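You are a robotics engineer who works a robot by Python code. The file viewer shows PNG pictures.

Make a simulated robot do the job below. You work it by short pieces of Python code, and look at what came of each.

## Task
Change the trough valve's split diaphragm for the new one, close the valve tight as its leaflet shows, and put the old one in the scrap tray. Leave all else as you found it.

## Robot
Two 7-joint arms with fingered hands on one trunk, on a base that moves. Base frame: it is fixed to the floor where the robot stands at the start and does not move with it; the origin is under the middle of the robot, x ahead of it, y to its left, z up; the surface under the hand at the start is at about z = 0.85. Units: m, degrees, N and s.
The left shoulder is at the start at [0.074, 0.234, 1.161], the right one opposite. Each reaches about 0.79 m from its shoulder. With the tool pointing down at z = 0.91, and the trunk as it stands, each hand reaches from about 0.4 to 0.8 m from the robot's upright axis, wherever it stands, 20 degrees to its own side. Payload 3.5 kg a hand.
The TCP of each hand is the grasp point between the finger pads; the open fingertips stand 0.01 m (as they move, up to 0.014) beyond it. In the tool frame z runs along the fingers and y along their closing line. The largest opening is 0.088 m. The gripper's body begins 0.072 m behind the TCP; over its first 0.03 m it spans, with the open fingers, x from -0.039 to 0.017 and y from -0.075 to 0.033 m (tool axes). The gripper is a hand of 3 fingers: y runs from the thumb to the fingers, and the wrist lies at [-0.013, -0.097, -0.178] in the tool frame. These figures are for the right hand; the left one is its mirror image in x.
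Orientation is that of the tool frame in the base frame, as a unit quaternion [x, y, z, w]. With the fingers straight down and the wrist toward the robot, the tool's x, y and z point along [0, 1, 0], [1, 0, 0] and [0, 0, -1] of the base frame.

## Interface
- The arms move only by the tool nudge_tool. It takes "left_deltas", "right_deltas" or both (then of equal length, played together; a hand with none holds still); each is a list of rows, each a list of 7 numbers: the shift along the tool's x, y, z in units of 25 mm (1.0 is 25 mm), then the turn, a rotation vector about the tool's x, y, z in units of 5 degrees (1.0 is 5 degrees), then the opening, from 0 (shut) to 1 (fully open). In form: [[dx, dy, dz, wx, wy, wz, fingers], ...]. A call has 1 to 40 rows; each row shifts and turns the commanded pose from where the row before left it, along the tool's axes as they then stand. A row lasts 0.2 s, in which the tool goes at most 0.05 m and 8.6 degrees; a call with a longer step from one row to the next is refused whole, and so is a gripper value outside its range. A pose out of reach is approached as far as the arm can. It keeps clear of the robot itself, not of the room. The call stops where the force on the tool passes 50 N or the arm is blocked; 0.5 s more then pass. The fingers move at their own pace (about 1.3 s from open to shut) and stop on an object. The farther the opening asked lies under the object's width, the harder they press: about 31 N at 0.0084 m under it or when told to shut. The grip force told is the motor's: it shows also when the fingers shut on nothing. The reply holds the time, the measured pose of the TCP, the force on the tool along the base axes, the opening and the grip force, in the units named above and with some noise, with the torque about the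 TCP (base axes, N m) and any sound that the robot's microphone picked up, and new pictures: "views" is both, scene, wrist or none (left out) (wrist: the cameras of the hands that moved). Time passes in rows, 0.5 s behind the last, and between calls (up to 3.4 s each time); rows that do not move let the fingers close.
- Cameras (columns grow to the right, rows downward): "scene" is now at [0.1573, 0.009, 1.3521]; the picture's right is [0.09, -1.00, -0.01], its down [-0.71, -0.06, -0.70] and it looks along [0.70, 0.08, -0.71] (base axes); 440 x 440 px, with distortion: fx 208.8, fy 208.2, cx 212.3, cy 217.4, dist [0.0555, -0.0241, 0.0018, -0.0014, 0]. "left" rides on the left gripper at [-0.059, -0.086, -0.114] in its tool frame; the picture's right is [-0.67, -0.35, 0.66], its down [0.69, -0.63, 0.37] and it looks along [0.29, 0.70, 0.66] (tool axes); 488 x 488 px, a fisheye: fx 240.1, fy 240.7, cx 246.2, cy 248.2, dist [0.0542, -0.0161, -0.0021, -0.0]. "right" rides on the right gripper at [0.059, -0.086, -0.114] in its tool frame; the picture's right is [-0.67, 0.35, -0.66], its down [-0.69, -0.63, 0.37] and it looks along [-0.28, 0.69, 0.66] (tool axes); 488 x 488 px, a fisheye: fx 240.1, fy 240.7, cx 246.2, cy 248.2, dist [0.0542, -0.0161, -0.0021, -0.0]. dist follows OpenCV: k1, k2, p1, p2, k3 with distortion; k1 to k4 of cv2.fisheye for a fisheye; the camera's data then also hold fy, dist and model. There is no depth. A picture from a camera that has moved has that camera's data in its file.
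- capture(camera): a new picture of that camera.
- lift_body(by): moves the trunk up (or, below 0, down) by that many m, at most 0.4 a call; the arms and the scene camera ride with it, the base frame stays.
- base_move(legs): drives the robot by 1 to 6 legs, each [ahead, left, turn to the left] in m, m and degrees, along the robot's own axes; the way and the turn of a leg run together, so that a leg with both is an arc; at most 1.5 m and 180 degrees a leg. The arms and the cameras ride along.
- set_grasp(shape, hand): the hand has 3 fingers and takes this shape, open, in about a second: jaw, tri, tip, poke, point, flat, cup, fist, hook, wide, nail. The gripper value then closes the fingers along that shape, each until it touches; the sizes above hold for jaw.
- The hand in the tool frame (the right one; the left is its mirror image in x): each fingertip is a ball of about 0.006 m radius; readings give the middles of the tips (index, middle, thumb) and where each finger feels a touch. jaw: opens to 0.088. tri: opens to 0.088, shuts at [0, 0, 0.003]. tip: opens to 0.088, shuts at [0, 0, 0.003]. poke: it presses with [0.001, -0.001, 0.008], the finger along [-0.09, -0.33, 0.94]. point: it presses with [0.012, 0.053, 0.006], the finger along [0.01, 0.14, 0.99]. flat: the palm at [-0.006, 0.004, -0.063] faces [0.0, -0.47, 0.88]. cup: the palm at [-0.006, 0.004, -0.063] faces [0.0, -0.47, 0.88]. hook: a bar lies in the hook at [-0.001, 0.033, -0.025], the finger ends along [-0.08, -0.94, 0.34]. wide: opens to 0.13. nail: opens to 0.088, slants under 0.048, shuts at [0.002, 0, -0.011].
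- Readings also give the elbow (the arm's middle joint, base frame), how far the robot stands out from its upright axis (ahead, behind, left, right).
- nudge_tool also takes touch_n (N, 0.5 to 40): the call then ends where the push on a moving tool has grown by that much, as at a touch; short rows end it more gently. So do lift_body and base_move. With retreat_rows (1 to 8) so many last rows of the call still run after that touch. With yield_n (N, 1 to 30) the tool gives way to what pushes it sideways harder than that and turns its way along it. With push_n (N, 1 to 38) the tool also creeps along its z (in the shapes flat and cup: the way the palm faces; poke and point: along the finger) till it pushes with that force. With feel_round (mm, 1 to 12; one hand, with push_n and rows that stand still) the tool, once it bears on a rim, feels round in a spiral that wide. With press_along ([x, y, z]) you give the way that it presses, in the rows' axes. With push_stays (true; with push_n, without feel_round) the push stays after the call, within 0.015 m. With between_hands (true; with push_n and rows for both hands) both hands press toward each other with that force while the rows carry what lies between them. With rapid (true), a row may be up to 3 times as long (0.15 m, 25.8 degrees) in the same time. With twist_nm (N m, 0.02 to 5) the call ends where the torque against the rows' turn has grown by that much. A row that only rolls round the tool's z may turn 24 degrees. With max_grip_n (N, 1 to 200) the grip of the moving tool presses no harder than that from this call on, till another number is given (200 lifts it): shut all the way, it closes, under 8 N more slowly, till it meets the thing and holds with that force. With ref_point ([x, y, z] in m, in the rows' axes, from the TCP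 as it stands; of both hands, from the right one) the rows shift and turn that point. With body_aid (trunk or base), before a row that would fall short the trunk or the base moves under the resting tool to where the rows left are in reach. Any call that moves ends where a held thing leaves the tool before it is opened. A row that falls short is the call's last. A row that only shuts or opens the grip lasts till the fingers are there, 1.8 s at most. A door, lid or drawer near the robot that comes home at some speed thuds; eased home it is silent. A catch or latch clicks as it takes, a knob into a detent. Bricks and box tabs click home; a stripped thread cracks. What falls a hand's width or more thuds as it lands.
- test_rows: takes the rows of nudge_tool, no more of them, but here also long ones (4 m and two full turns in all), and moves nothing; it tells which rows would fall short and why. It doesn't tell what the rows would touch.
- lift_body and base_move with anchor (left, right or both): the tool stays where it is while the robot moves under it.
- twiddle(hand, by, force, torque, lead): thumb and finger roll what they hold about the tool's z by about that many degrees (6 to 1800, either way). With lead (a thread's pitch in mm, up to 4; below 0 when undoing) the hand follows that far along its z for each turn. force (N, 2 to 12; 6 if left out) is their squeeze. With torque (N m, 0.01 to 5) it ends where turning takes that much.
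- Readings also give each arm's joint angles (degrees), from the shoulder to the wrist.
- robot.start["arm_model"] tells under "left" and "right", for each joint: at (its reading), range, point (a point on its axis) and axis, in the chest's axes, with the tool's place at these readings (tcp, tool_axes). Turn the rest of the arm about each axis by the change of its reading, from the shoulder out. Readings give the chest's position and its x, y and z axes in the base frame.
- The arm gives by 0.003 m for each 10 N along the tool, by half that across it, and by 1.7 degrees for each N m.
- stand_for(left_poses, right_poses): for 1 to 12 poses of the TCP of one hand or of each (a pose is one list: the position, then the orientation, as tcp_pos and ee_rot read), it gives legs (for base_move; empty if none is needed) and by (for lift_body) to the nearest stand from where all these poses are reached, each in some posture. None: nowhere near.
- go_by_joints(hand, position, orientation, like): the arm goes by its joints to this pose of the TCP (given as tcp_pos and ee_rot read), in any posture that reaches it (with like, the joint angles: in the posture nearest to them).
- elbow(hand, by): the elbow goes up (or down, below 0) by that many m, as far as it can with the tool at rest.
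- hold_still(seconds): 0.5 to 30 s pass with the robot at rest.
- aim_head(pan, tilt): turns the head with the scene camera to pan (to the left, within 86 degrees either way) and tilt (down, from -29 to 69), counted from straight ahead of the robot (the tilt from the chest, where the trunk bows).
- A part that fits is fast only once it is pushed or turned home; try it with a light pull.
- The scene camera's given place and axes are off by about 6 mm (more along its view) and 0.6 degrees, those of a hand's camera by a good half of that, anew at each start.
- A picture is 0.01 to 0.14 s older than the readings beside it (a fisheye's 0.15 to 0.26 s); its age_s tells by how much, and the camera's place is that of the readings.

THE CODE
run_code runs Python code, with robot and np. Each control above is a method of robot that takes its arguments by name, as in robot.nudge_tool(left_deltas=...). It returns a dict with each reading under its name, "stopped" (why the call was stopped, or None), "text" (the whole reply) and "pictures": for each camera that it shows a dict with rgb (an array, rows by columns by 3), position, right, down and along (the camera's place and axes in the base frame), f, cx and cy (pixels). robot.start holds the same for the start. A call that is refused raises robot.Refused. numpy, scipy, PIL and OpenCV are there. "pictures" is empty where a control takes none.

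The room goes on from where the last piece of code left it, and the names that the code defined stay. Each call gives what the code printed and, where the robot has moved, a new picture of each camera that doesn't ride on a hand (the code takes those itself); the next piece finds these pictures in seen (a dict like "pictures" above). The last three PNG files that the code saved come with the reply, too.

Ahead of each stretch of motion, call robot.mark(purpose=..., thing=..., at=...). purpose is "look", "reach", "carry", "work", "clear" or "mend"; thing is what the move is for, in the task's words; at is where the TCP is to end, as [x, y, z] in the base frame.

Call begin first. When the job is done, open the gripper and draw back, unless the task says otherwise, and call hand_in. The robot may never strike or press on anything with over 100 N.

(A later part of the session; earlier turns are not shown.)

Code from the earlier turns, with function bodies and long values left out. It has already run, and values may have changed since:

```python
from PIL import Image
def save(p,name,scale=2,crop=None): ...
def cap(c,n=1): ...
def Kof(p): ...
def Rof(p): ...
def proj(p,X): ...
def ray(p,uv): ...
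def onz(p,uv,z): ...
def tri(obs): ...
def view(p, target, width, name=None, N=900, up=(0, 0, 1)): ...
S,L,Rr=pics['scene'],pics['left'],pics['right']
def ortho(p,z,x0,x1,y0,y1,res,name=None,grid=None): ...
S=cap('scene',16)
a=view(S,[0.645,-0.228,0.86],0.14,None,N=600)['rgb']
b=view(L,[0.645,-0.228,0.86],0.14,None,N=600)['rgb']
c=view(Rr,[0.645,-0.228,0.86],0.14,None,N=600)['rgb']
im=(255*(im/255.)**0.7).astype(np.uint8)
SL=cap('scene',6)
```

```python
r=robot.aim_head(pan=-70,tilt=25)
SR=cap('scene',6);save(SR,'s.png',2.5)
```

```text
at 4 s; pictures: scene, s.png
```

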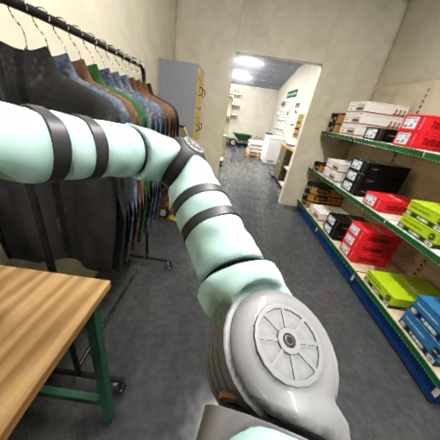

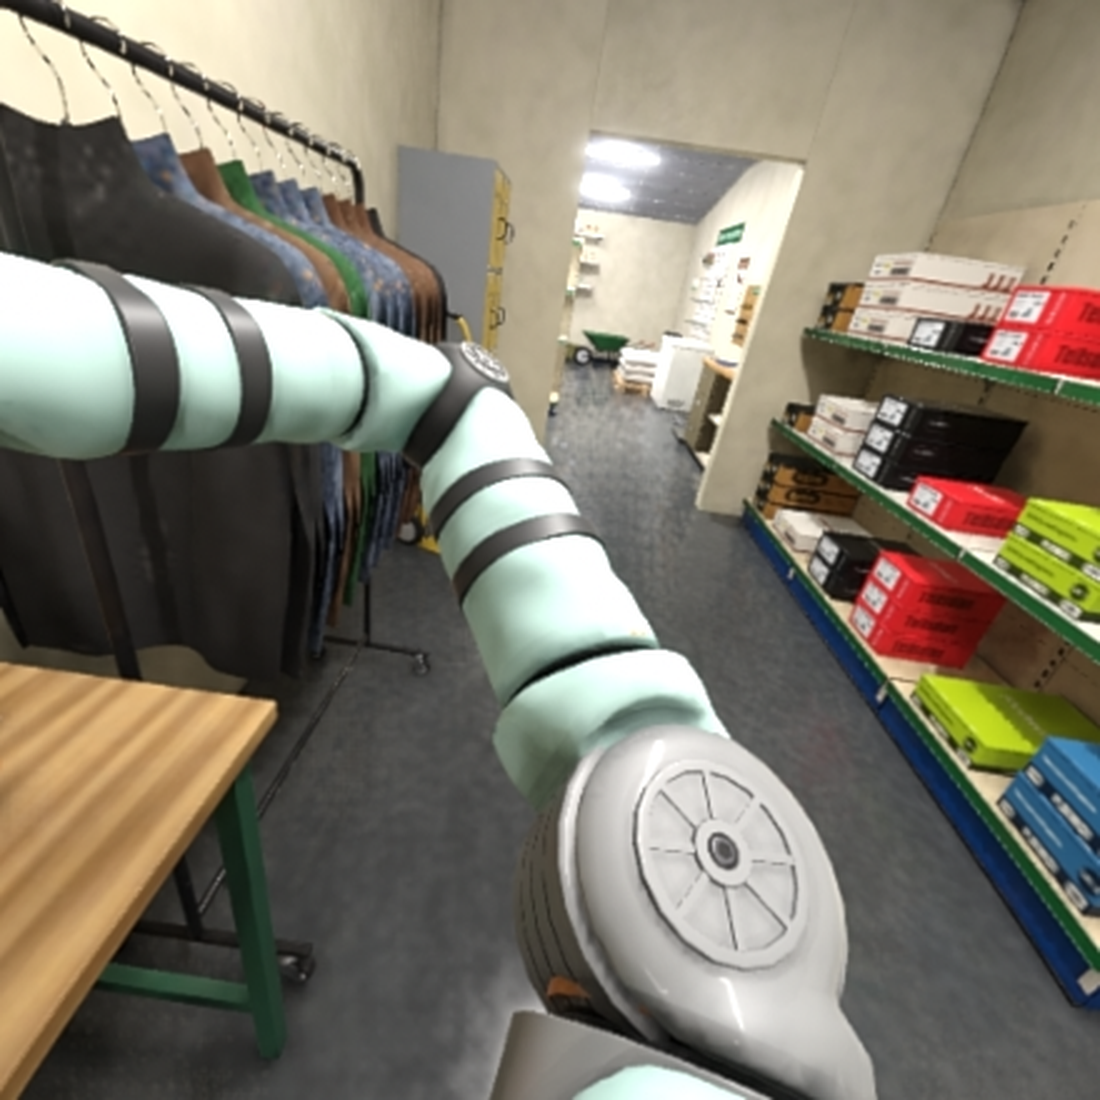

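```python
r=robot.aim_head(pan=0,tilt=38)
S2=cap('scene',8)
print('TL',tri([(S,(198.5,120)),(L,(205.5,117.5)),(Rr,(200.5,50))]))
print('TR',tri([(S,(331.5,108.5)),(Rr,(343,185))]))
print({k:v for k,v in S2.items() if k!='rgb'})
V=[0.586,0.017,0.94]
ims=[view(p,V,0.2,None,N=600) for p in (S2,L,Rr)]
Image.fromarray(np.hstack([q['rgb'] for q in ims])).save('l.png')
```

```text
TL (array([0.77595729, 0.11448612, 1.11876106]), [0.0042, 0.0033, 0.0025])
TR (array([ 0.74895693, -0.22795369,  1.1608761 ]), [0.0033, 0.0033])
{'position': array([1.5690e-01, 1.0000e-04, 1.3507e+00]), 'right': array([-1.2e-03, -1.0e+00,  3.0e-04]), 'down': array([-7.225e-01,  6.000e-04, -6.913e-01]), 'along': array([ 0.6913, -0.0011, -0.7225]), 'f': 208.8, 'cx': 212.3, 'cy': 217.4, 'fy': 208.2, 'dist': array([ 0.0555, -0.0241,  0.0018, -0.0014,  0.    ]), 'model': 'radial', 'age_s': 0.04}
at 6 s; pictures: scene, l.png
```

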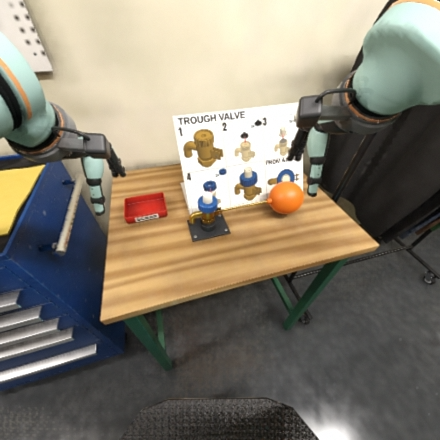

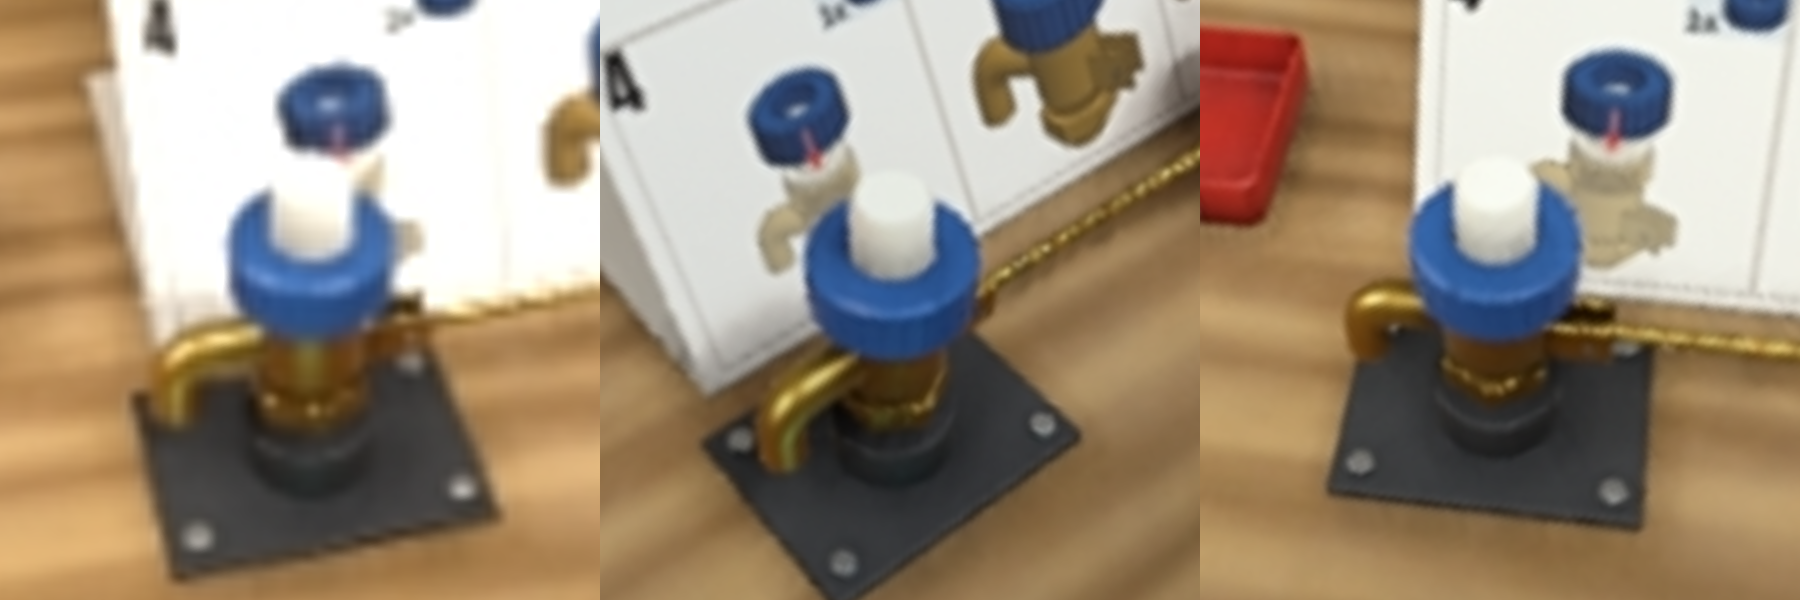

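```python
from scipy.spatial.transform import Rotation as Ro, Slerp
from scipy.interpolate import PchipInterpolator, CubicSpline
R0=Ro.from_matrix(np.array([[0,1,0],[1,0,0],[0,0,-1.]]).T)
def down(yaw,pitch=0,roll=0):
    # yaw: CCW from above; pitch>0: fingers tip forward (along tool y)
    return Ro.from_euler('z',yaw,degrees=True)*Ro.from_euler('y',-pitch,degrees=True)*Ro.from_euler('x',roll,degrees=True)*R0
last=r
def upd(x):
    global last
    last=x; return x
def pose(h,x=None):
    x=x or last
    return np.array(x[h+'_tcp_pos'],float),Ro.from_quat(x[h+'_ee_rot'])
def yawof(Rt):
    y=Rt.as_matrix()[:,1];return np.degrees(np.arctan2(y[1],y[0]))
def torows(p0,Rs,poses):
    rows=[];p,Rt=p0,Rs
    for q,Q,g in poses:
        rows.append([*(Rt.inv().apply(q-p)/0.025),*(np.degrees((Rt.inv()*Q).as_rotvec())/5),float(np.clip(g,0,1))])
        p,Rt=q,Q
    return [[float(v) for v in r] for r in rows]
def show(x,hs=('left','right')):
    print('t',x['time_s'],'stopped',x['stopped'])
    for h in hs:
        p,Rt=pose(h,x)
        print(h,p,'yaw %.1f'%yawof(Rt),'z',Rt.as_matrix()[:,2].round(3),'F',x[h+'_contact_force'],'M',x[h+'_moment'],'gap',x[h+'_finger_gap'],'grip',x[h+'_gripper_force'])
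        print('   j',x[h+'_joint angles'],'elbow',x[h+'_elbow'])
print(r['text'])
for h in ['right','left']:
    p,Rt=pose(h)
    for sgn in (1,-1):
        poses=[(np.array([0.586,0.017,1.04]),down(0),1),(np.array([0.586,0.017,0.955]),down(0),1)]+[(np.array([0.586,0.017,0.955]),down(sgn*a),1) for a in range(15,181,15)]
        t=robot.test_rows(**{h+'_deltas':torows(p,Rt,poses)})
        print(h,sgn,t['text'])
```

```text
time_s: 6.3
left_tcp_pos: [0.4385, 0.1787, 1.1221]
left_ee_rot: [0.707, 0.707, -0.001, 0.0]
left_contact_force: [-0.5, -0.1, -0.2]
left_moment: [0.01, -0.01, 0.01]
left_finger_gap: 0.0876
left_gripper_force: 0.1
left_shape: jaw
left_fingertips: [[-0.005, 0.0492, 0.0021], [0.0088, 0.0505, 0.0027], [-0.0006, -0.0499, 0.0016]]
left_joint angles: [94.2, 76.0, -52.1, 129.8, 116.7, -112.7, 112.3]
left_elbow: [0.2635, 0.4605, 1.239]
right_tcp_pos: [0.4461, -0.1393, 1.1503]
right_ee_rot: [0.708, 0.707, -0.001, -0.002]
right_contact_force: [0.5, 0.6, 0.2]
right_moment: [0.03, 0.01, 0.0]
right_finger_gap: 0.0875
right_gripper_force: 0.1
right_shape: jaw
right_fingertips: [[0.005, 0.0497, 0.0025], [-0.0092, 0.0502, 0.003], [-0.0001, -0.0499, 0.0017]]
right_joint angles: [109.6, 70.9, -64.8, 123.9, -131.6, 109.5, -136.9]
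right_elbow: [0.2735, -0.427, 1.2807]
trunk travel left (down, up): [-0.225, 0.23]
robot x, y, heading: [-0.0016, 0.0, -0.2]
stands out: [0.51, 0.23, 0.525, 0.488]
chest position: [0.0151, 0.0003, 1.1477]
chest axes: [[0.9898, 0.0, -0.1427], [0.0, 1.0, -0.0002], [0.1427, 0.0001, 0.9898]]
head pan, tilt: [-0.1, 38.1]
right 1 right hand would fall short: row 6, 7, 8, 9, 10, 11, 12, 13, 14 (row 6: joint 7 at its end (1 is at the shoulder); short by 0.001 m and 12.0 degrees; no clear posture reaches the last pose from here; it does with the base 0.1 m ahead and 0.0 to the left and the trunk moved by -0.15; with body_aid the robot looks for a place from which the rows are in reach)
right fingertips at the last pose, as now bent (base frame): [[0.536, 0.012, 0.954], [0.535, 0.026, 0.953], [0.635, 0.017, 0.956]]
right -1 right hand would fall short: row 8, 9, 10, 11, 12, 13, 14 (row 8: the arm is stretched; short by 0.0 m and 11.0 degrees; no clear posture reaches the last pose from here; it does with the base 0.1 m ahead and 0.0 to the left and the trunk moved by -0.15; with body_aid the robot looks for a place from which the rows are in reach)
right fingertips at the last pose, as now bent (base frame): [[0.536, 0.012, 0.954], [0.535, 0.026, 0.953], [0.635, 0.017, 0.956]]
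left 1 left hand would fall short: row 9, 10, 11, 12, 13, 14 (row 9: joint 5, 7 at its end (1 is at the shoulder); short by 0.0 m and 15.0 degrees; no clear posture reaches the last pose from here; it does with the base 0.1 m ahead and 0.0 to the left and the trunk moved by -0.15; with body_aid the robot looks for a place from which the rows are in reach)
left fingertips at the last pose, as now bent (base frame): [[0.535, 0.021, 0.955], [0.534, 0.007, 0.954], [0.634, 0.017, 0.956]]
left -1 left hand would fall short: row 11, 12, 13, 14 (row 11: the arm is stretched; short by 0.001 m and 13.0 degrees; no clear posture reaches the last pose from here; it does with the base 0.1 m ahead and 0.0 to the left and the trunk moved by -0.15; with body_aid the robot looks for a place from which the rows are in reach)
left fingertips at the last pose, as now bent (base frame): [[0.535, 0.021, 0.955], [0.534, 0.007, 0.954], [0.634, 0.017, 0.956]]
at 6 s; pictures: scene
```

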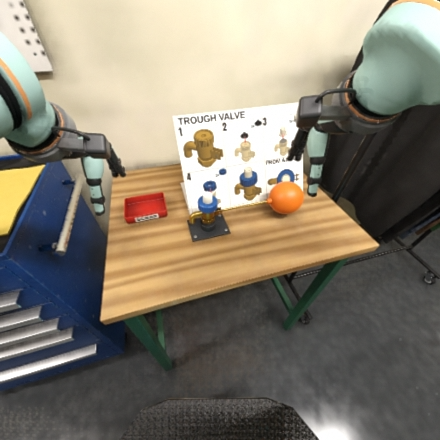

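```python
def plan(h,wps,v=0.04,w=7.5,n=None,start=None,ease=True):
    # wps: list of (pos,Rot,grip); smooth path from the present pose
    p0,Q0=start[:2] if start else pose(h)
    g0=start[2] if start and len(start)>2 else G[h]
    P=np.array([p0]+[np.array(x[0],float) for x in wps]);Q=[Q0]+[x[1] for x in wps];g=np.array([g0]+[x[2] for x in wps])
    c=[max(np.linalg.norm(P[i+1]-P[i])/v,np.degrees((Q[i].inv()*Q[i+1]).magnitude())/w,0.3) for i in range(len(wps))]
    s=np.r_[0,np.cumsum(c)]
    fp=PchipInterpolator(s,P) if len(s)>2 else (lambda t:P[0]+(P[1]-P[0])*t/s[-1])
    fq=Slerp(s,Ro.concatenate(Q))
    n0=n or int(np.ceil(s[-1]+(1.5 if ease else 0)))
    for N in range(n0,41):
        k=np.ones(N)
        if ease and N>=3: k[0]=0.55;k[-1]=0.35
        if ease and N>=6: k[-2]=0.75
        t=np.minimum(np.cumsum(k)/k.sum()*s[-1],s[-1])
        poses=[(fp(x),fq(x),np.interp(x,s,g)) for x in t]
        rows=torows(p0,Q0,poses);a=np.array(rows)
        if np.linalg.norm(a[:,:3],axis=1).max()<1.97 and np.linalg.norm(a[:,3:6],axis=1).max()<1.7: return rows
    raise Exception('too long')
G={'left':1.0,'right':1.0}
def test(h,rows):
    print(robot.test_rows(**{h+'_deltas':rows})['text'])
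def run(h,rows,**kw):
    x=upd(robot.nudge_tool(**{h+'_deltas':rows},**kw));G[h]=rows[-1][6];show(x,(h,))
    extra=[l for l in x['text'].split('\n') if not any(l.startswith(k) for k in ('time_s','left_tcp','left_ee','right_tcp','right_ee','left_contact','right_contact','left_moment','right_moment','left_finger','right_finger','left_gripper','right_gripper','left_shape','right_shape','left_joint','right_joint','left_elbow','right_elbow','trunk travel','robot x','stands out','chest','head pan'))]
    if extra: print('   ',extra)
    return x
rows=plan('left',[([0.72,0.25,1.0],down(-75),1)])
print(len(rows));test('left',rows)
```

```text
12
left hand would fall short: row 10, 11, 12 (row 10: the arm is stretched; short by 0.008 m and 2.0 degrees; no clear posture reaches the last pose from here; it does with the base 0.1 m ahead and 0.0 to the left; with body_aid the robot looks for a place from which the rows are in reach)
left fingertips at the last pose, as now bent (base frame): [[0.726, 0.201, 1.001], [0.74, 0.204, 1.0], [0.705, 0.298, 1.002]]
at 6 s; pictures: scene
```

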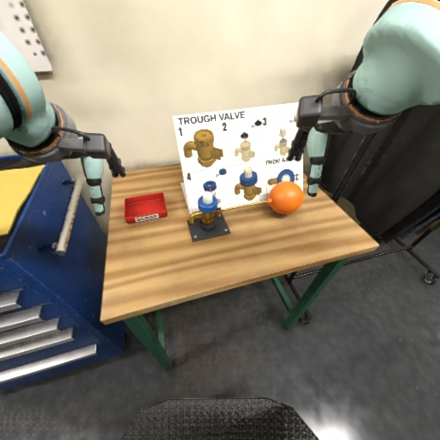

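```python
import re
print('leg',onz(S,(448/2.5,925/2.5),0),onz(S,(755/2.5,855/2.5),0),onz(S,(360/2.5,795/2.5),0.8))
def rng(h,pos,z0=1.04,y0=0):
    p,Rt=pose(h);out=[]
    for sgn in (1,-1):
        poses=[(np.array([pos[0],pos[1],z0]),down(y0),1),(np.array(pos),down(y0),1)]+[(np.array(pos),down(y0+sgn*a),1) for a in range(10,181,10)]
        t=robot.test_rows(**{h+'_deltas':torows(p,Rt,poses)})['text']
        m=re.search(r'\(row (\d+): ([^;]*)',t)
        out.append((y0+sgn*(int(m.group(1))-3)*10,m.group(2)[:28]) if m else 'all')
    return out
for pos in [(0.586,0.017),(0.53,0.017),(0.49,0.017),(0.53,-0.06),(0.53,-0.13),(0.49,-0.13),(0.586,-0.13)]:
    print(pos,rng('right',[*pos,0.955]))
```

```text
leg [0.35701383 0.21865053 0.        ] [ 0.54688442 -0.44273535  0.        ] [0.33407106 0.20423756 0.8       ]
(0.586, 0.017) [(50, 'joint 7 at its end (1 is at '), (-80, 'the arm is stretched')]
(0.53, 0.017) [(60, 'joint 7 at its end (1 is at '), (-110, 'the arm would meet the robot')]
(0.49, 0.017) ['all', 'all']
(0.53, -0.06) ['all', 'all']
(0.53, -0.13) [(50, 'joint 7 at its end (1 is at '), 'all']
(0.49, -0.13) ['all', 'all']
(0.586, -0.13) [(40, 'joint 7 at its end (1 is at '), (-130, 'the arm is stretched')]
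at 6 s; pictures: scene
```

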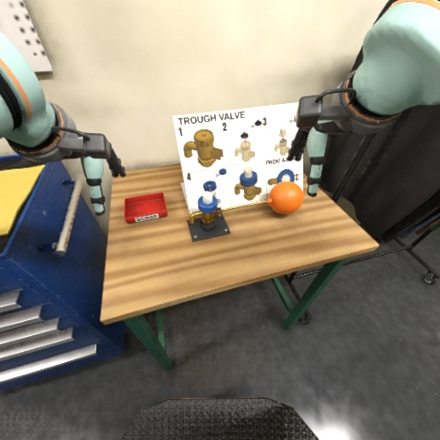

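```python
AM=robot.start['arm_model']
def chest(x=None):
    x=x or last
    return np.array(x['chest position']),Ro.from_matrix(np.array(x['chest axes']).T)
def fk(h,q,x=None):
    m=AM[h];Rc=Ro.identity();t=np.zeros(3);pts=[]
    for i in range(7):
        a=np.array(m['axis'][i]);a=a/np.linalg.norm(a);pt=np.array(m['point'][i])
        pts.append(Rc.apply(pt)+t)
        Ri=Ro.from_rotvec(a*np.radians(q[i]-m['at'][i]))
        t=Rc.apply(pt-Ri.apply(pt))+t;Rc=Rc*Ri
    tcp=Rc.apply(m['tcp'])+t;Rt=Rc*Ro.from_matrix(np.array(m['tool_axes']).T)
    c,C=chest(x)
    return C.apply(tcp)+c,C*Rt,C.apply(np.array(pts))+c
for h in ('left','right'):
    p,Q,pts=fk(h,last[h+'_joint angles']);print(p,Q.as_quat(),pts.round(3))
h='right';p,Rt=pose(h)
for pos in [(0.49,0.017,0.955),(0.53,-0.06,0.955)]:
  for sgn in (1,-1):
    poses=[(np.array([pos[0],pos[1],1.04]),down(0),1),(np.array(pos),down(0),1)]+[(np.array(pos),down(sgn*a),1) for a in range(10,181,10)]
    print(robot.test_rows(**{h+'_deltas':torows(p,Rt,poses)})['text'])
```

```text
[0.43341967 0.17796292 1.1248962 ] [ 7.06394787e-01  7.07817443e-01 -4.70859560e-04  8.06650124e-04] [[0.051 0.173 1.143]
 [0.074 0.234 1.161]
 [0.124 0.307 1.18 ]
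 [0.26  0.46  1.237]
 [0.301 0.379 1.267]
 [0.336 0.191 1.303]
 [0.37  0.191 1.259]]
[ 0.44176176 -0.13923687  1.15205497] [ 7.06569826e-01  7.07643302e-01 -1.92325031e-04 -4.39009284e-05] [[ 0.051 -0.173  1.143]
 [ 0.073 -0.232  1.166]
 [ 0.129 -0.297  1.197]
 [ 0.275 -0.426  1.281]
 [ 0.314 -0.343  1.306]
 [ 0.345 -0.152  1.33 ]
 [ 0.378 -0.152  1.286]]
every row is in reach
right fingertips at the last pose, as now bent (base frame): [[0.44, 0.012, 0.954], [0.439, 0.026, 0.953], [0.539, 0.017, 0.955]]
every row is in reach
right fingertips at the last pose, as now bent (base frame): [[0.44, 0.012, 0.954], [0.439, 0.026, 0.953], [0.539, 0.017, 0.955]]
every row is in reach
right fingertips at the last pose, as now bent (base frame): [[0.48, -0.065, 0.954], [0.479, -0.051, 0.953], [0.579, -0.06, 0.956]]
every row is in reach
right fingertips at the last pose, as now bent (base frame): [[0.48, -0.065, 0.954], [0.479, -0.051, 0.953], [0.579, -0.06, 0.956]]
at 6 s; pictures: scene
```

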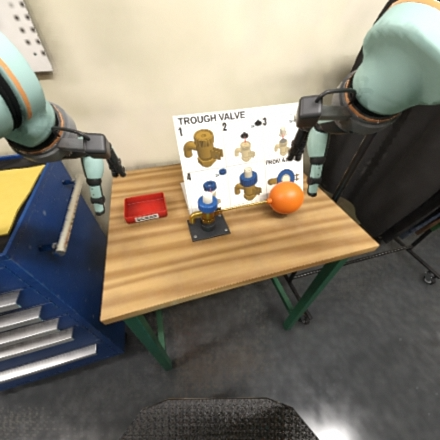

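```python
robot.mark(purpose='reach',thing='trough valve',at=[0.577,-0.075,1.15])
x=upd(robot.base_move(legs=[[0.10,-0.072,15.8]]))
show(x);print(x['robot x, y, heading'])
S3,L3,R3=cap('scene',8),cap('left',8),cap('right',8)
save(S3,'s.png',2.5);save(L3,'l.png');save(R3,'r.png')
```

```text
t 8.1 stopped None
left [0.4814 0.2361 1.1222] yaw 16.3 z [-0.004  0.001 -1.   ] F [0.9, -0.1, -0.1] M [-0.01, 0.03, 0.0] gap 0.0876 grip 0.1
   j [94.2, 75.9, -52.1, 129.6, 116.7, -112.7, 112.2] elbow [0.2308, 0.4589, 1.2385]
right [ 0.579  -0.0661  1.1488] yaw 16.4 z [-0.006 -0.001 -1.   ] F [0.5, -0.1, -0.3] M [0.0, 0.03, -0.02] gap 0.0876 grip 0.0
   j [109.6, 70.9, -64.8, 123.8, -131.6, 109.5, -137.0] elbow [0.4949, -0.3899, 1.2781]
[0.1122, -0.0587, 16.5]
at 8 s; pictures: scene, s.png, l.png, r.png
```

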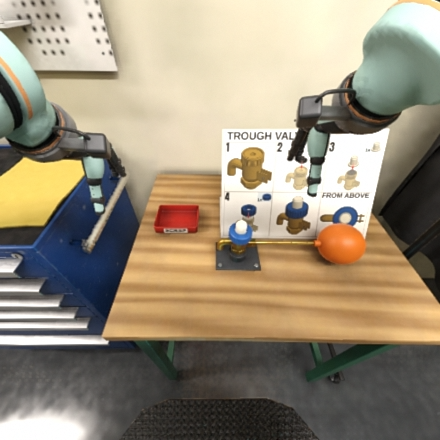

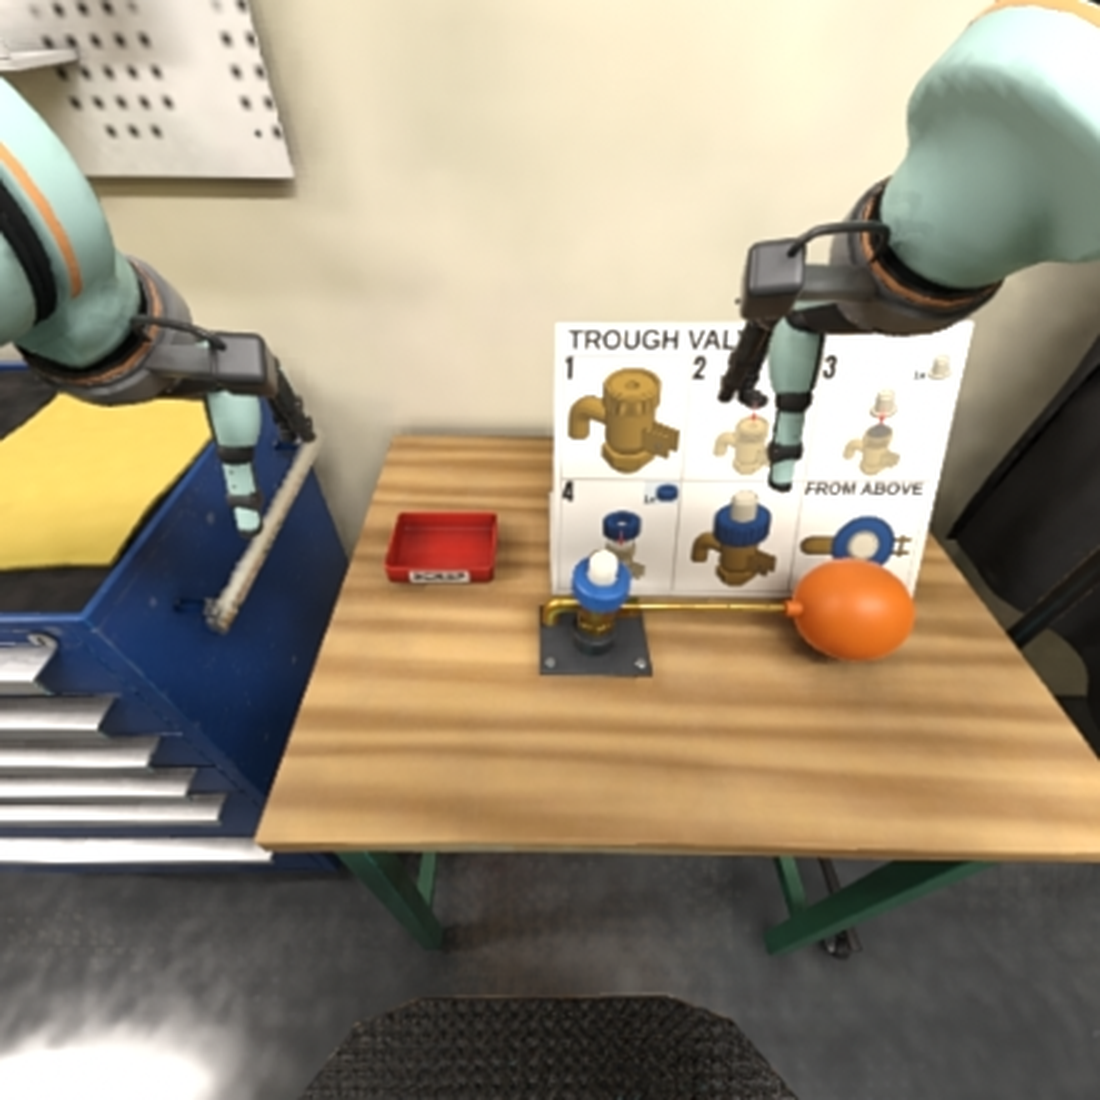

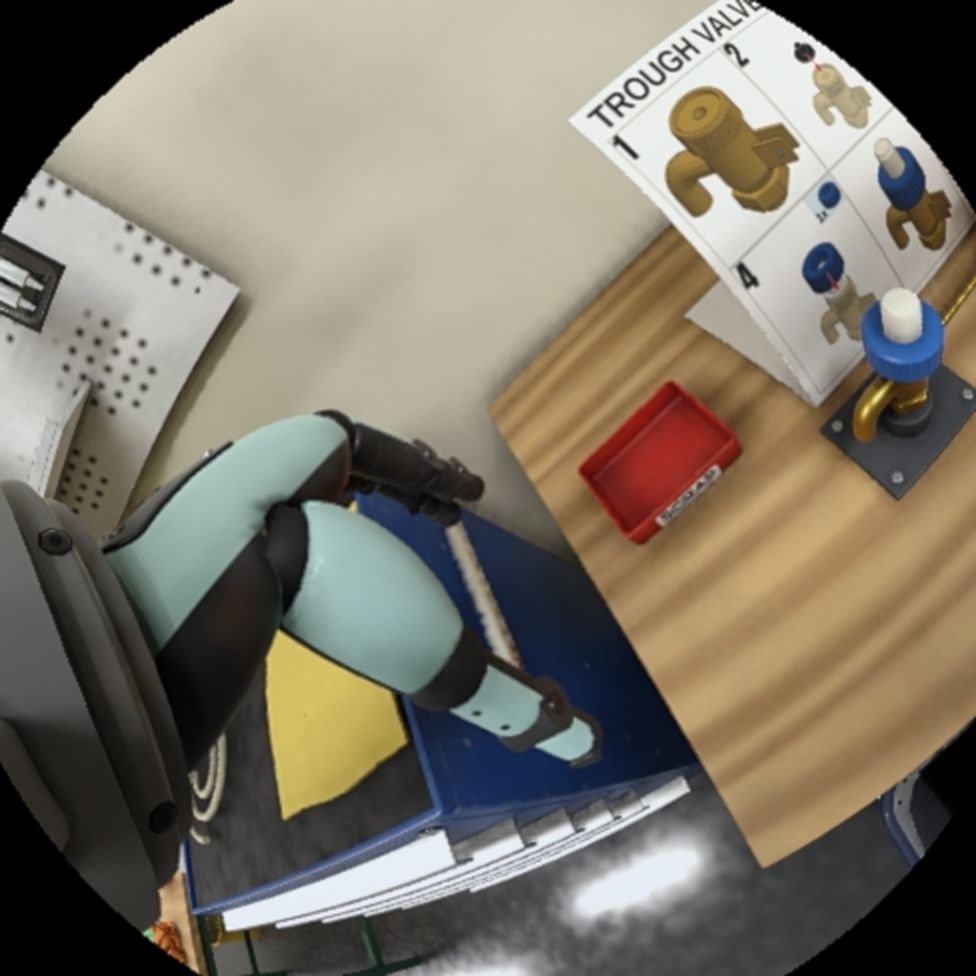

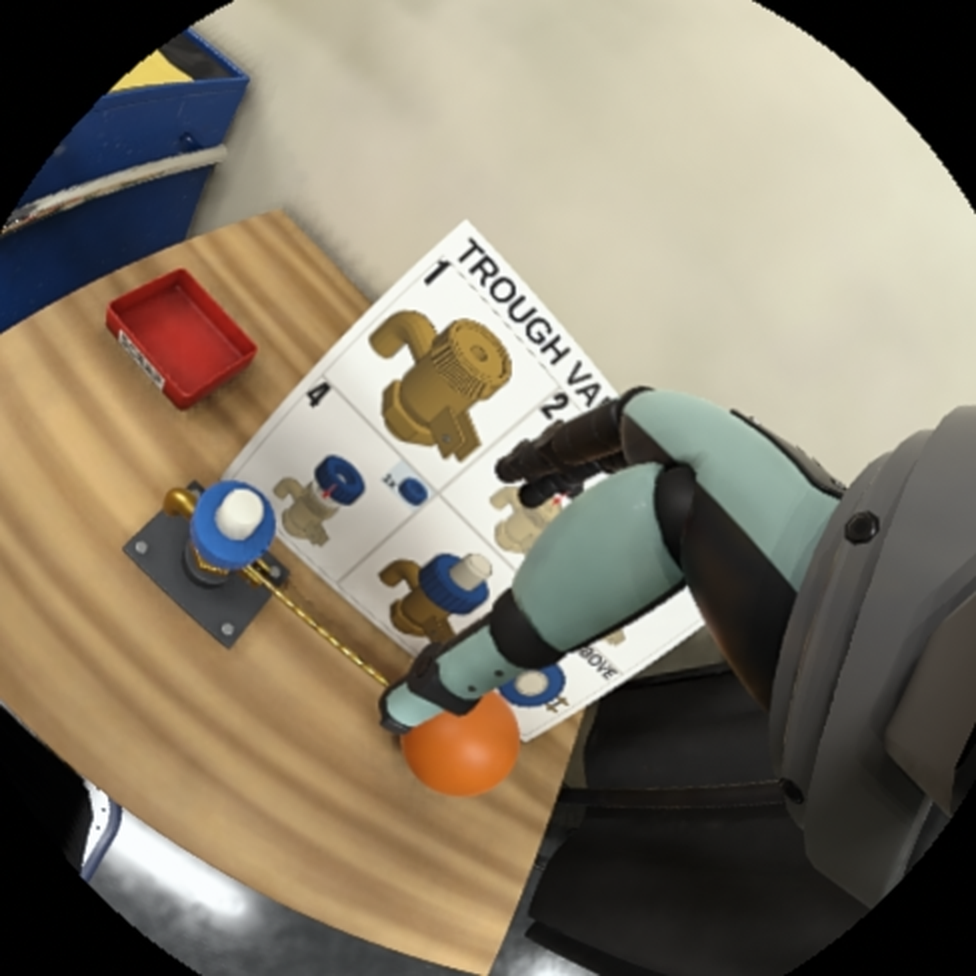

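```python
A=np.radians(15.8);U=np.array([np.cos(A),np.sin(A),0]);W=np.array([-np.sin(A),np.cos(A),0]);Z=np.array([0,0,1.])
V0=np.array([0.586,0.017,0])
def T(du,dw,z): return V0+du*U+dw*W+z*Z
def toT(P): d=np.array(P)-V0;return np.round([d@U,d@W,P[2]],4)
for du,dw,z,yw in [(0.17,0.21,1.0,-60),(0.15,0.21,1.0,-55)]:
    rows=plan('left',[(T(du,dw,z),down(yw),1)])
    t=robot.test_rows(left_deltas=rows)['text'];print(len(rows),t)
    if t.startswith('every'): break
if t.startswith('every'):
    robot.mark(purpose='look',thing='new diaphragm',at=list(T(du,dw,z)))
    run('left',rows)
    L4=cap('left',8);save(L4,'l.png');view(L4,T(0.27,-0.1,0.86),0.7,'r.png',N=1000)
```

```text
12 every row is in reach
left fingertips at the last pose, as now bent (base frame): [[0.711, 0.221, 1.001], [0.723, 0.227, 1.0], [0.665, 0.309, 1.001]]
t 11.6 stopped None
left [0.6912 0.2653 1.0038] yaw -59.7 z [ 0.001 -0.002 -1.   ] F [-0.3, 0.0, 0.4] M [-0.02, 0.03, -0.03] gap 0.0876 grip 0.1
   j [81.4, 35.2, -35.4, 47.4, 120.9, -101.1, -22.2] elbow [0.3707, 0.3467, 1.118]
    ["left joints allow a turn about the tool's z of: [10.0, -160.0]"]
at 12 s; pictures: scene, l.png, r.png
```

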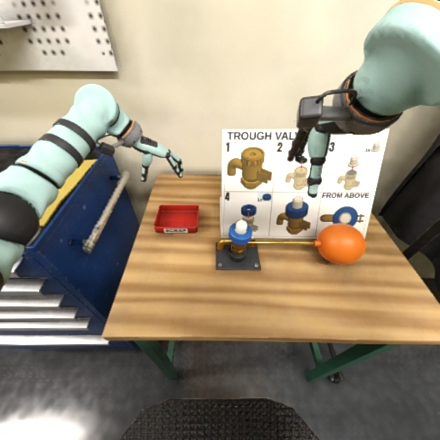

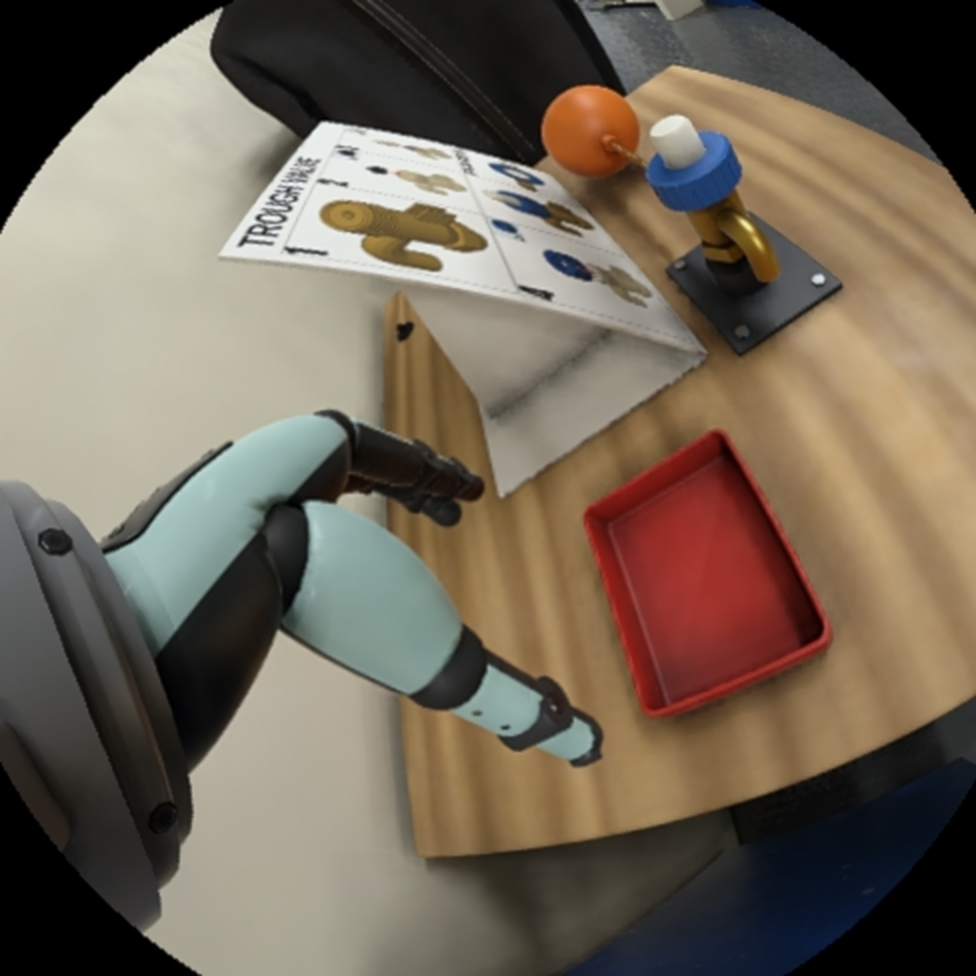

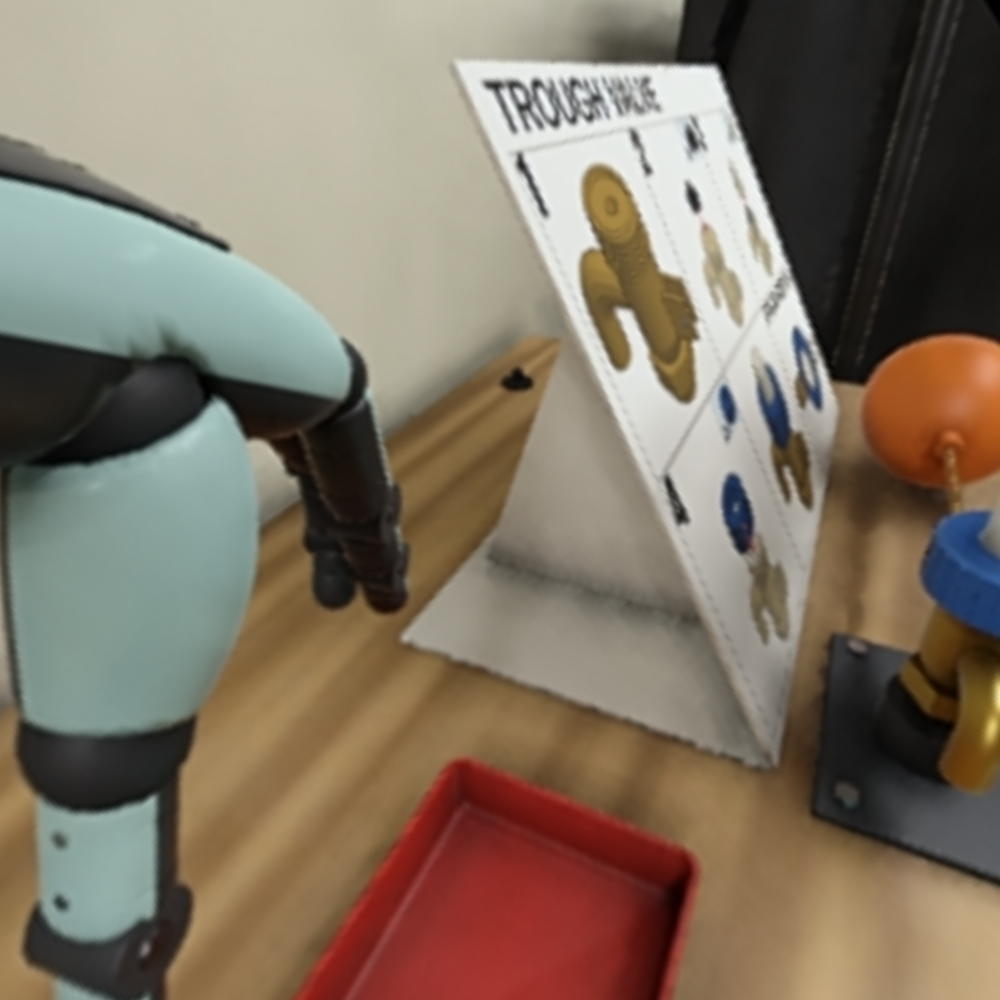

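```python
L4=cap('left',16);S4=cap('scene',8)
for z in (0.85,0.855): 
    P=onz(L4,(202,166),z);print(P,toT(P))
q=view(L4,onz(L4,(202,166),0.855),0.25,'l.png',N=900)
for n,uv in [('base back-left',(251,248)),('base front-left',(353,177)),('rib foot',(244.5,209)),('table back right',(200,145.5)),('table back left',(210,428)),('table front right',(337,33))]:
    print(n,toT(onz(L4,uv,0.852)))
P,e=tri([(S,(198.5,120)),(L,(205.5,117.5)),(Rr,(200.5,50)),(L4,(109.5,128)),(R3,(232.5,110)),(L3,(284.5,60))]);print('TL',toT(P),e)
P,e=tri([(S,(331.5,108.5)),(L4,(161,61)),(S3,(389,128.5))]);print('TR',toT(P),e)
save(S4,'s.png',2.5)
```

```text
[ 1.02051569 -0.19626097  0.85      ] [ 0.36   -0.3235  0.85  ]
[ 1.01255522 -0.18675945  0.855     ] [ 0.355  -0.3122  0.855 ]
base back-left [0.2601 0.0435 0.852 ]
base front-left [0.0681 0.0417 0.852 ]
rib foot [ 0.2544 -0.0457  0.852 ]
table back right [ 0.3616 -0.4513  0.852 ]
table back left [0.4049 0.3    0.852 ]
table front right [-0.1903 -0.4421  0.852 ]
TL [0.2165 0.0428 1.116 ] [0.0057, 0.0016, 0.0032, 0.0028, 0.0018, 0.0036]
TR [ 0.2155 -0.3798  1.1167] [0.0016, 0.0009, 0.0009]
at 12 s; pictures: l.png, s.png
```

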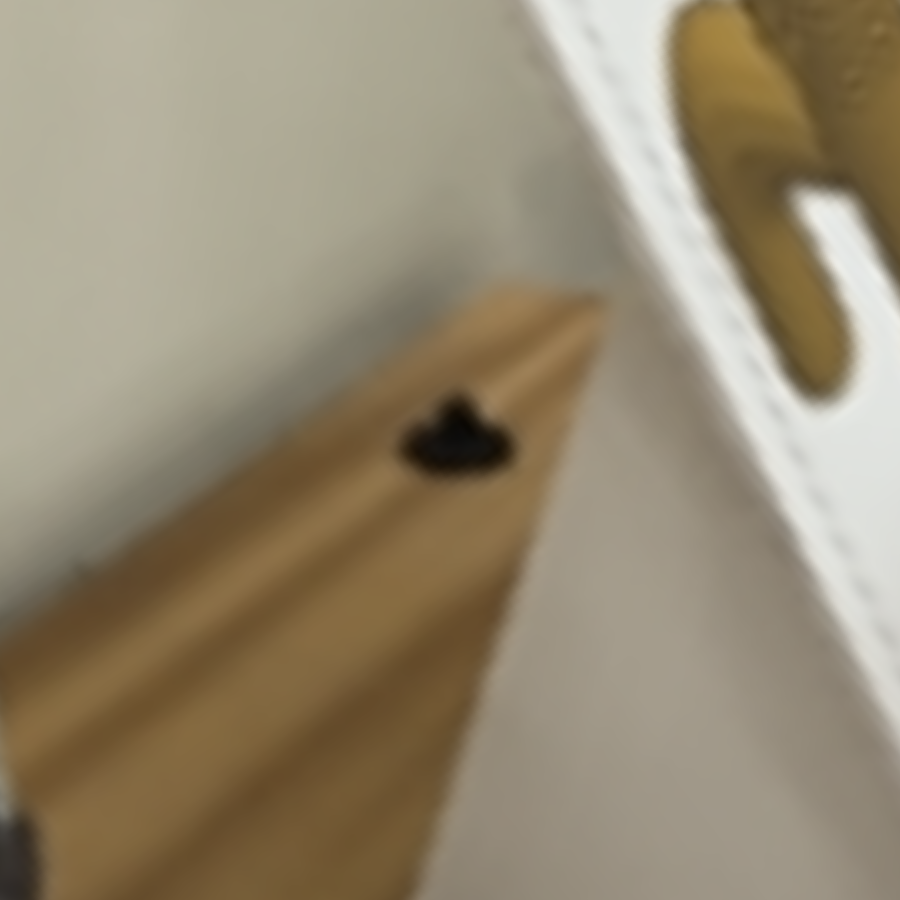

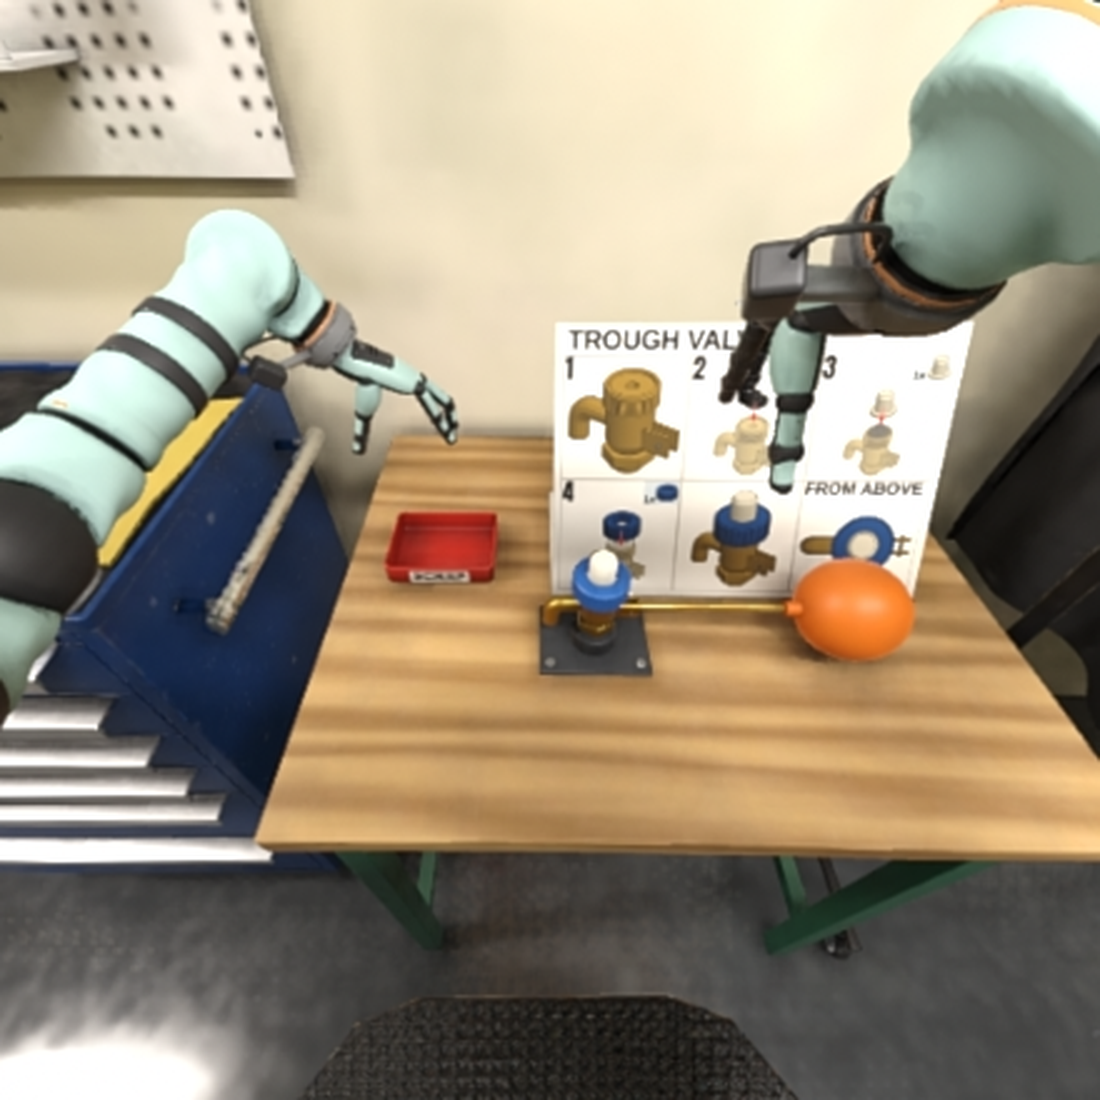

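```python
print('corner',toT(onz(q,(500,283),0.852)),toT(onz(q,(608,297),0.852)),toT(onz(q,(0,640),0.852)),'dia',toT(onz(q,(457,447),0.854)))
P,e=tri([(S,(224/2.5,190/2.5)),(L,(81,208.5)),(L3,(119,144.5)),(S3,(293/2.5,178/2.5))]);print('peg',toT(P),e)
print('wheel',toT(onz(S,(805/2.5,835/2.5),0.03)),toT(onz(S3,(838/2.5,945/2.5),0.03)),toT(onz(SR,(295/2.5,965/2.5),0.03)),toT(onz(SR,(421/2.5,663/2.5),0.03)))
print('legs',toT(onz(S3,(432/2.5,945/2.5),0)),toT(onz(S3,(775/2.5,948/2.5),0)))
for nm,Q in [('down0',down(15.8)),('down90',down(105.8)),('p30',down(45.8,30)),('p45',down(55.8,45))]:
    print(nm,robot.stand_for(right_poses=[[*T(0.355,-0.315,0.862),*Q.as_quat()]])['text'])
view(S4,T(0.1,-0.6,1.0),1.0,'s.png');view(SR,T(-0.1,-0.7,1.0),1.6,'l.png');view(R3,T(0.1,-0.6,0.9),1.0,'r.png');
```

```text
corner [ 0.4041 -0.4629  0.852 ] [ 0.3657 -0.4639  0.852 ] [ 0.406  -0.1658  0.852 ] dia [ 0.3551 -0.3173  0.854 ]
peg [0.3808 0.3311 1.2029] [0.0013, 0.0039, 0.0034, 0.0034]
wheel [-0.151  -0.5483  0.03  ] [-0.1542 -0.5492  0.03  ] [-0.1399 -0.5295  0.03  ] [-0.1464 -1.4755  0.03  ]
legs [-0.1604  0.2598  0.    ] [-0.1575 -0.4341  0.    ]
down0 legs: [[0.15, -0.075, 0.0]]
by: -0.1
down90 legs: [[0.15, -0.3, 0.0], [0.0, 0.0, 30.0]]
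by: 0.0
p30 legs: [[0.075, -0.075, 0.0]]
by: -0.2
p45 legs: [[0.15, -0.15, 0.0]]
by: -0.1
at 12 s; pictures: scene, s.png, l.png, r.png
```

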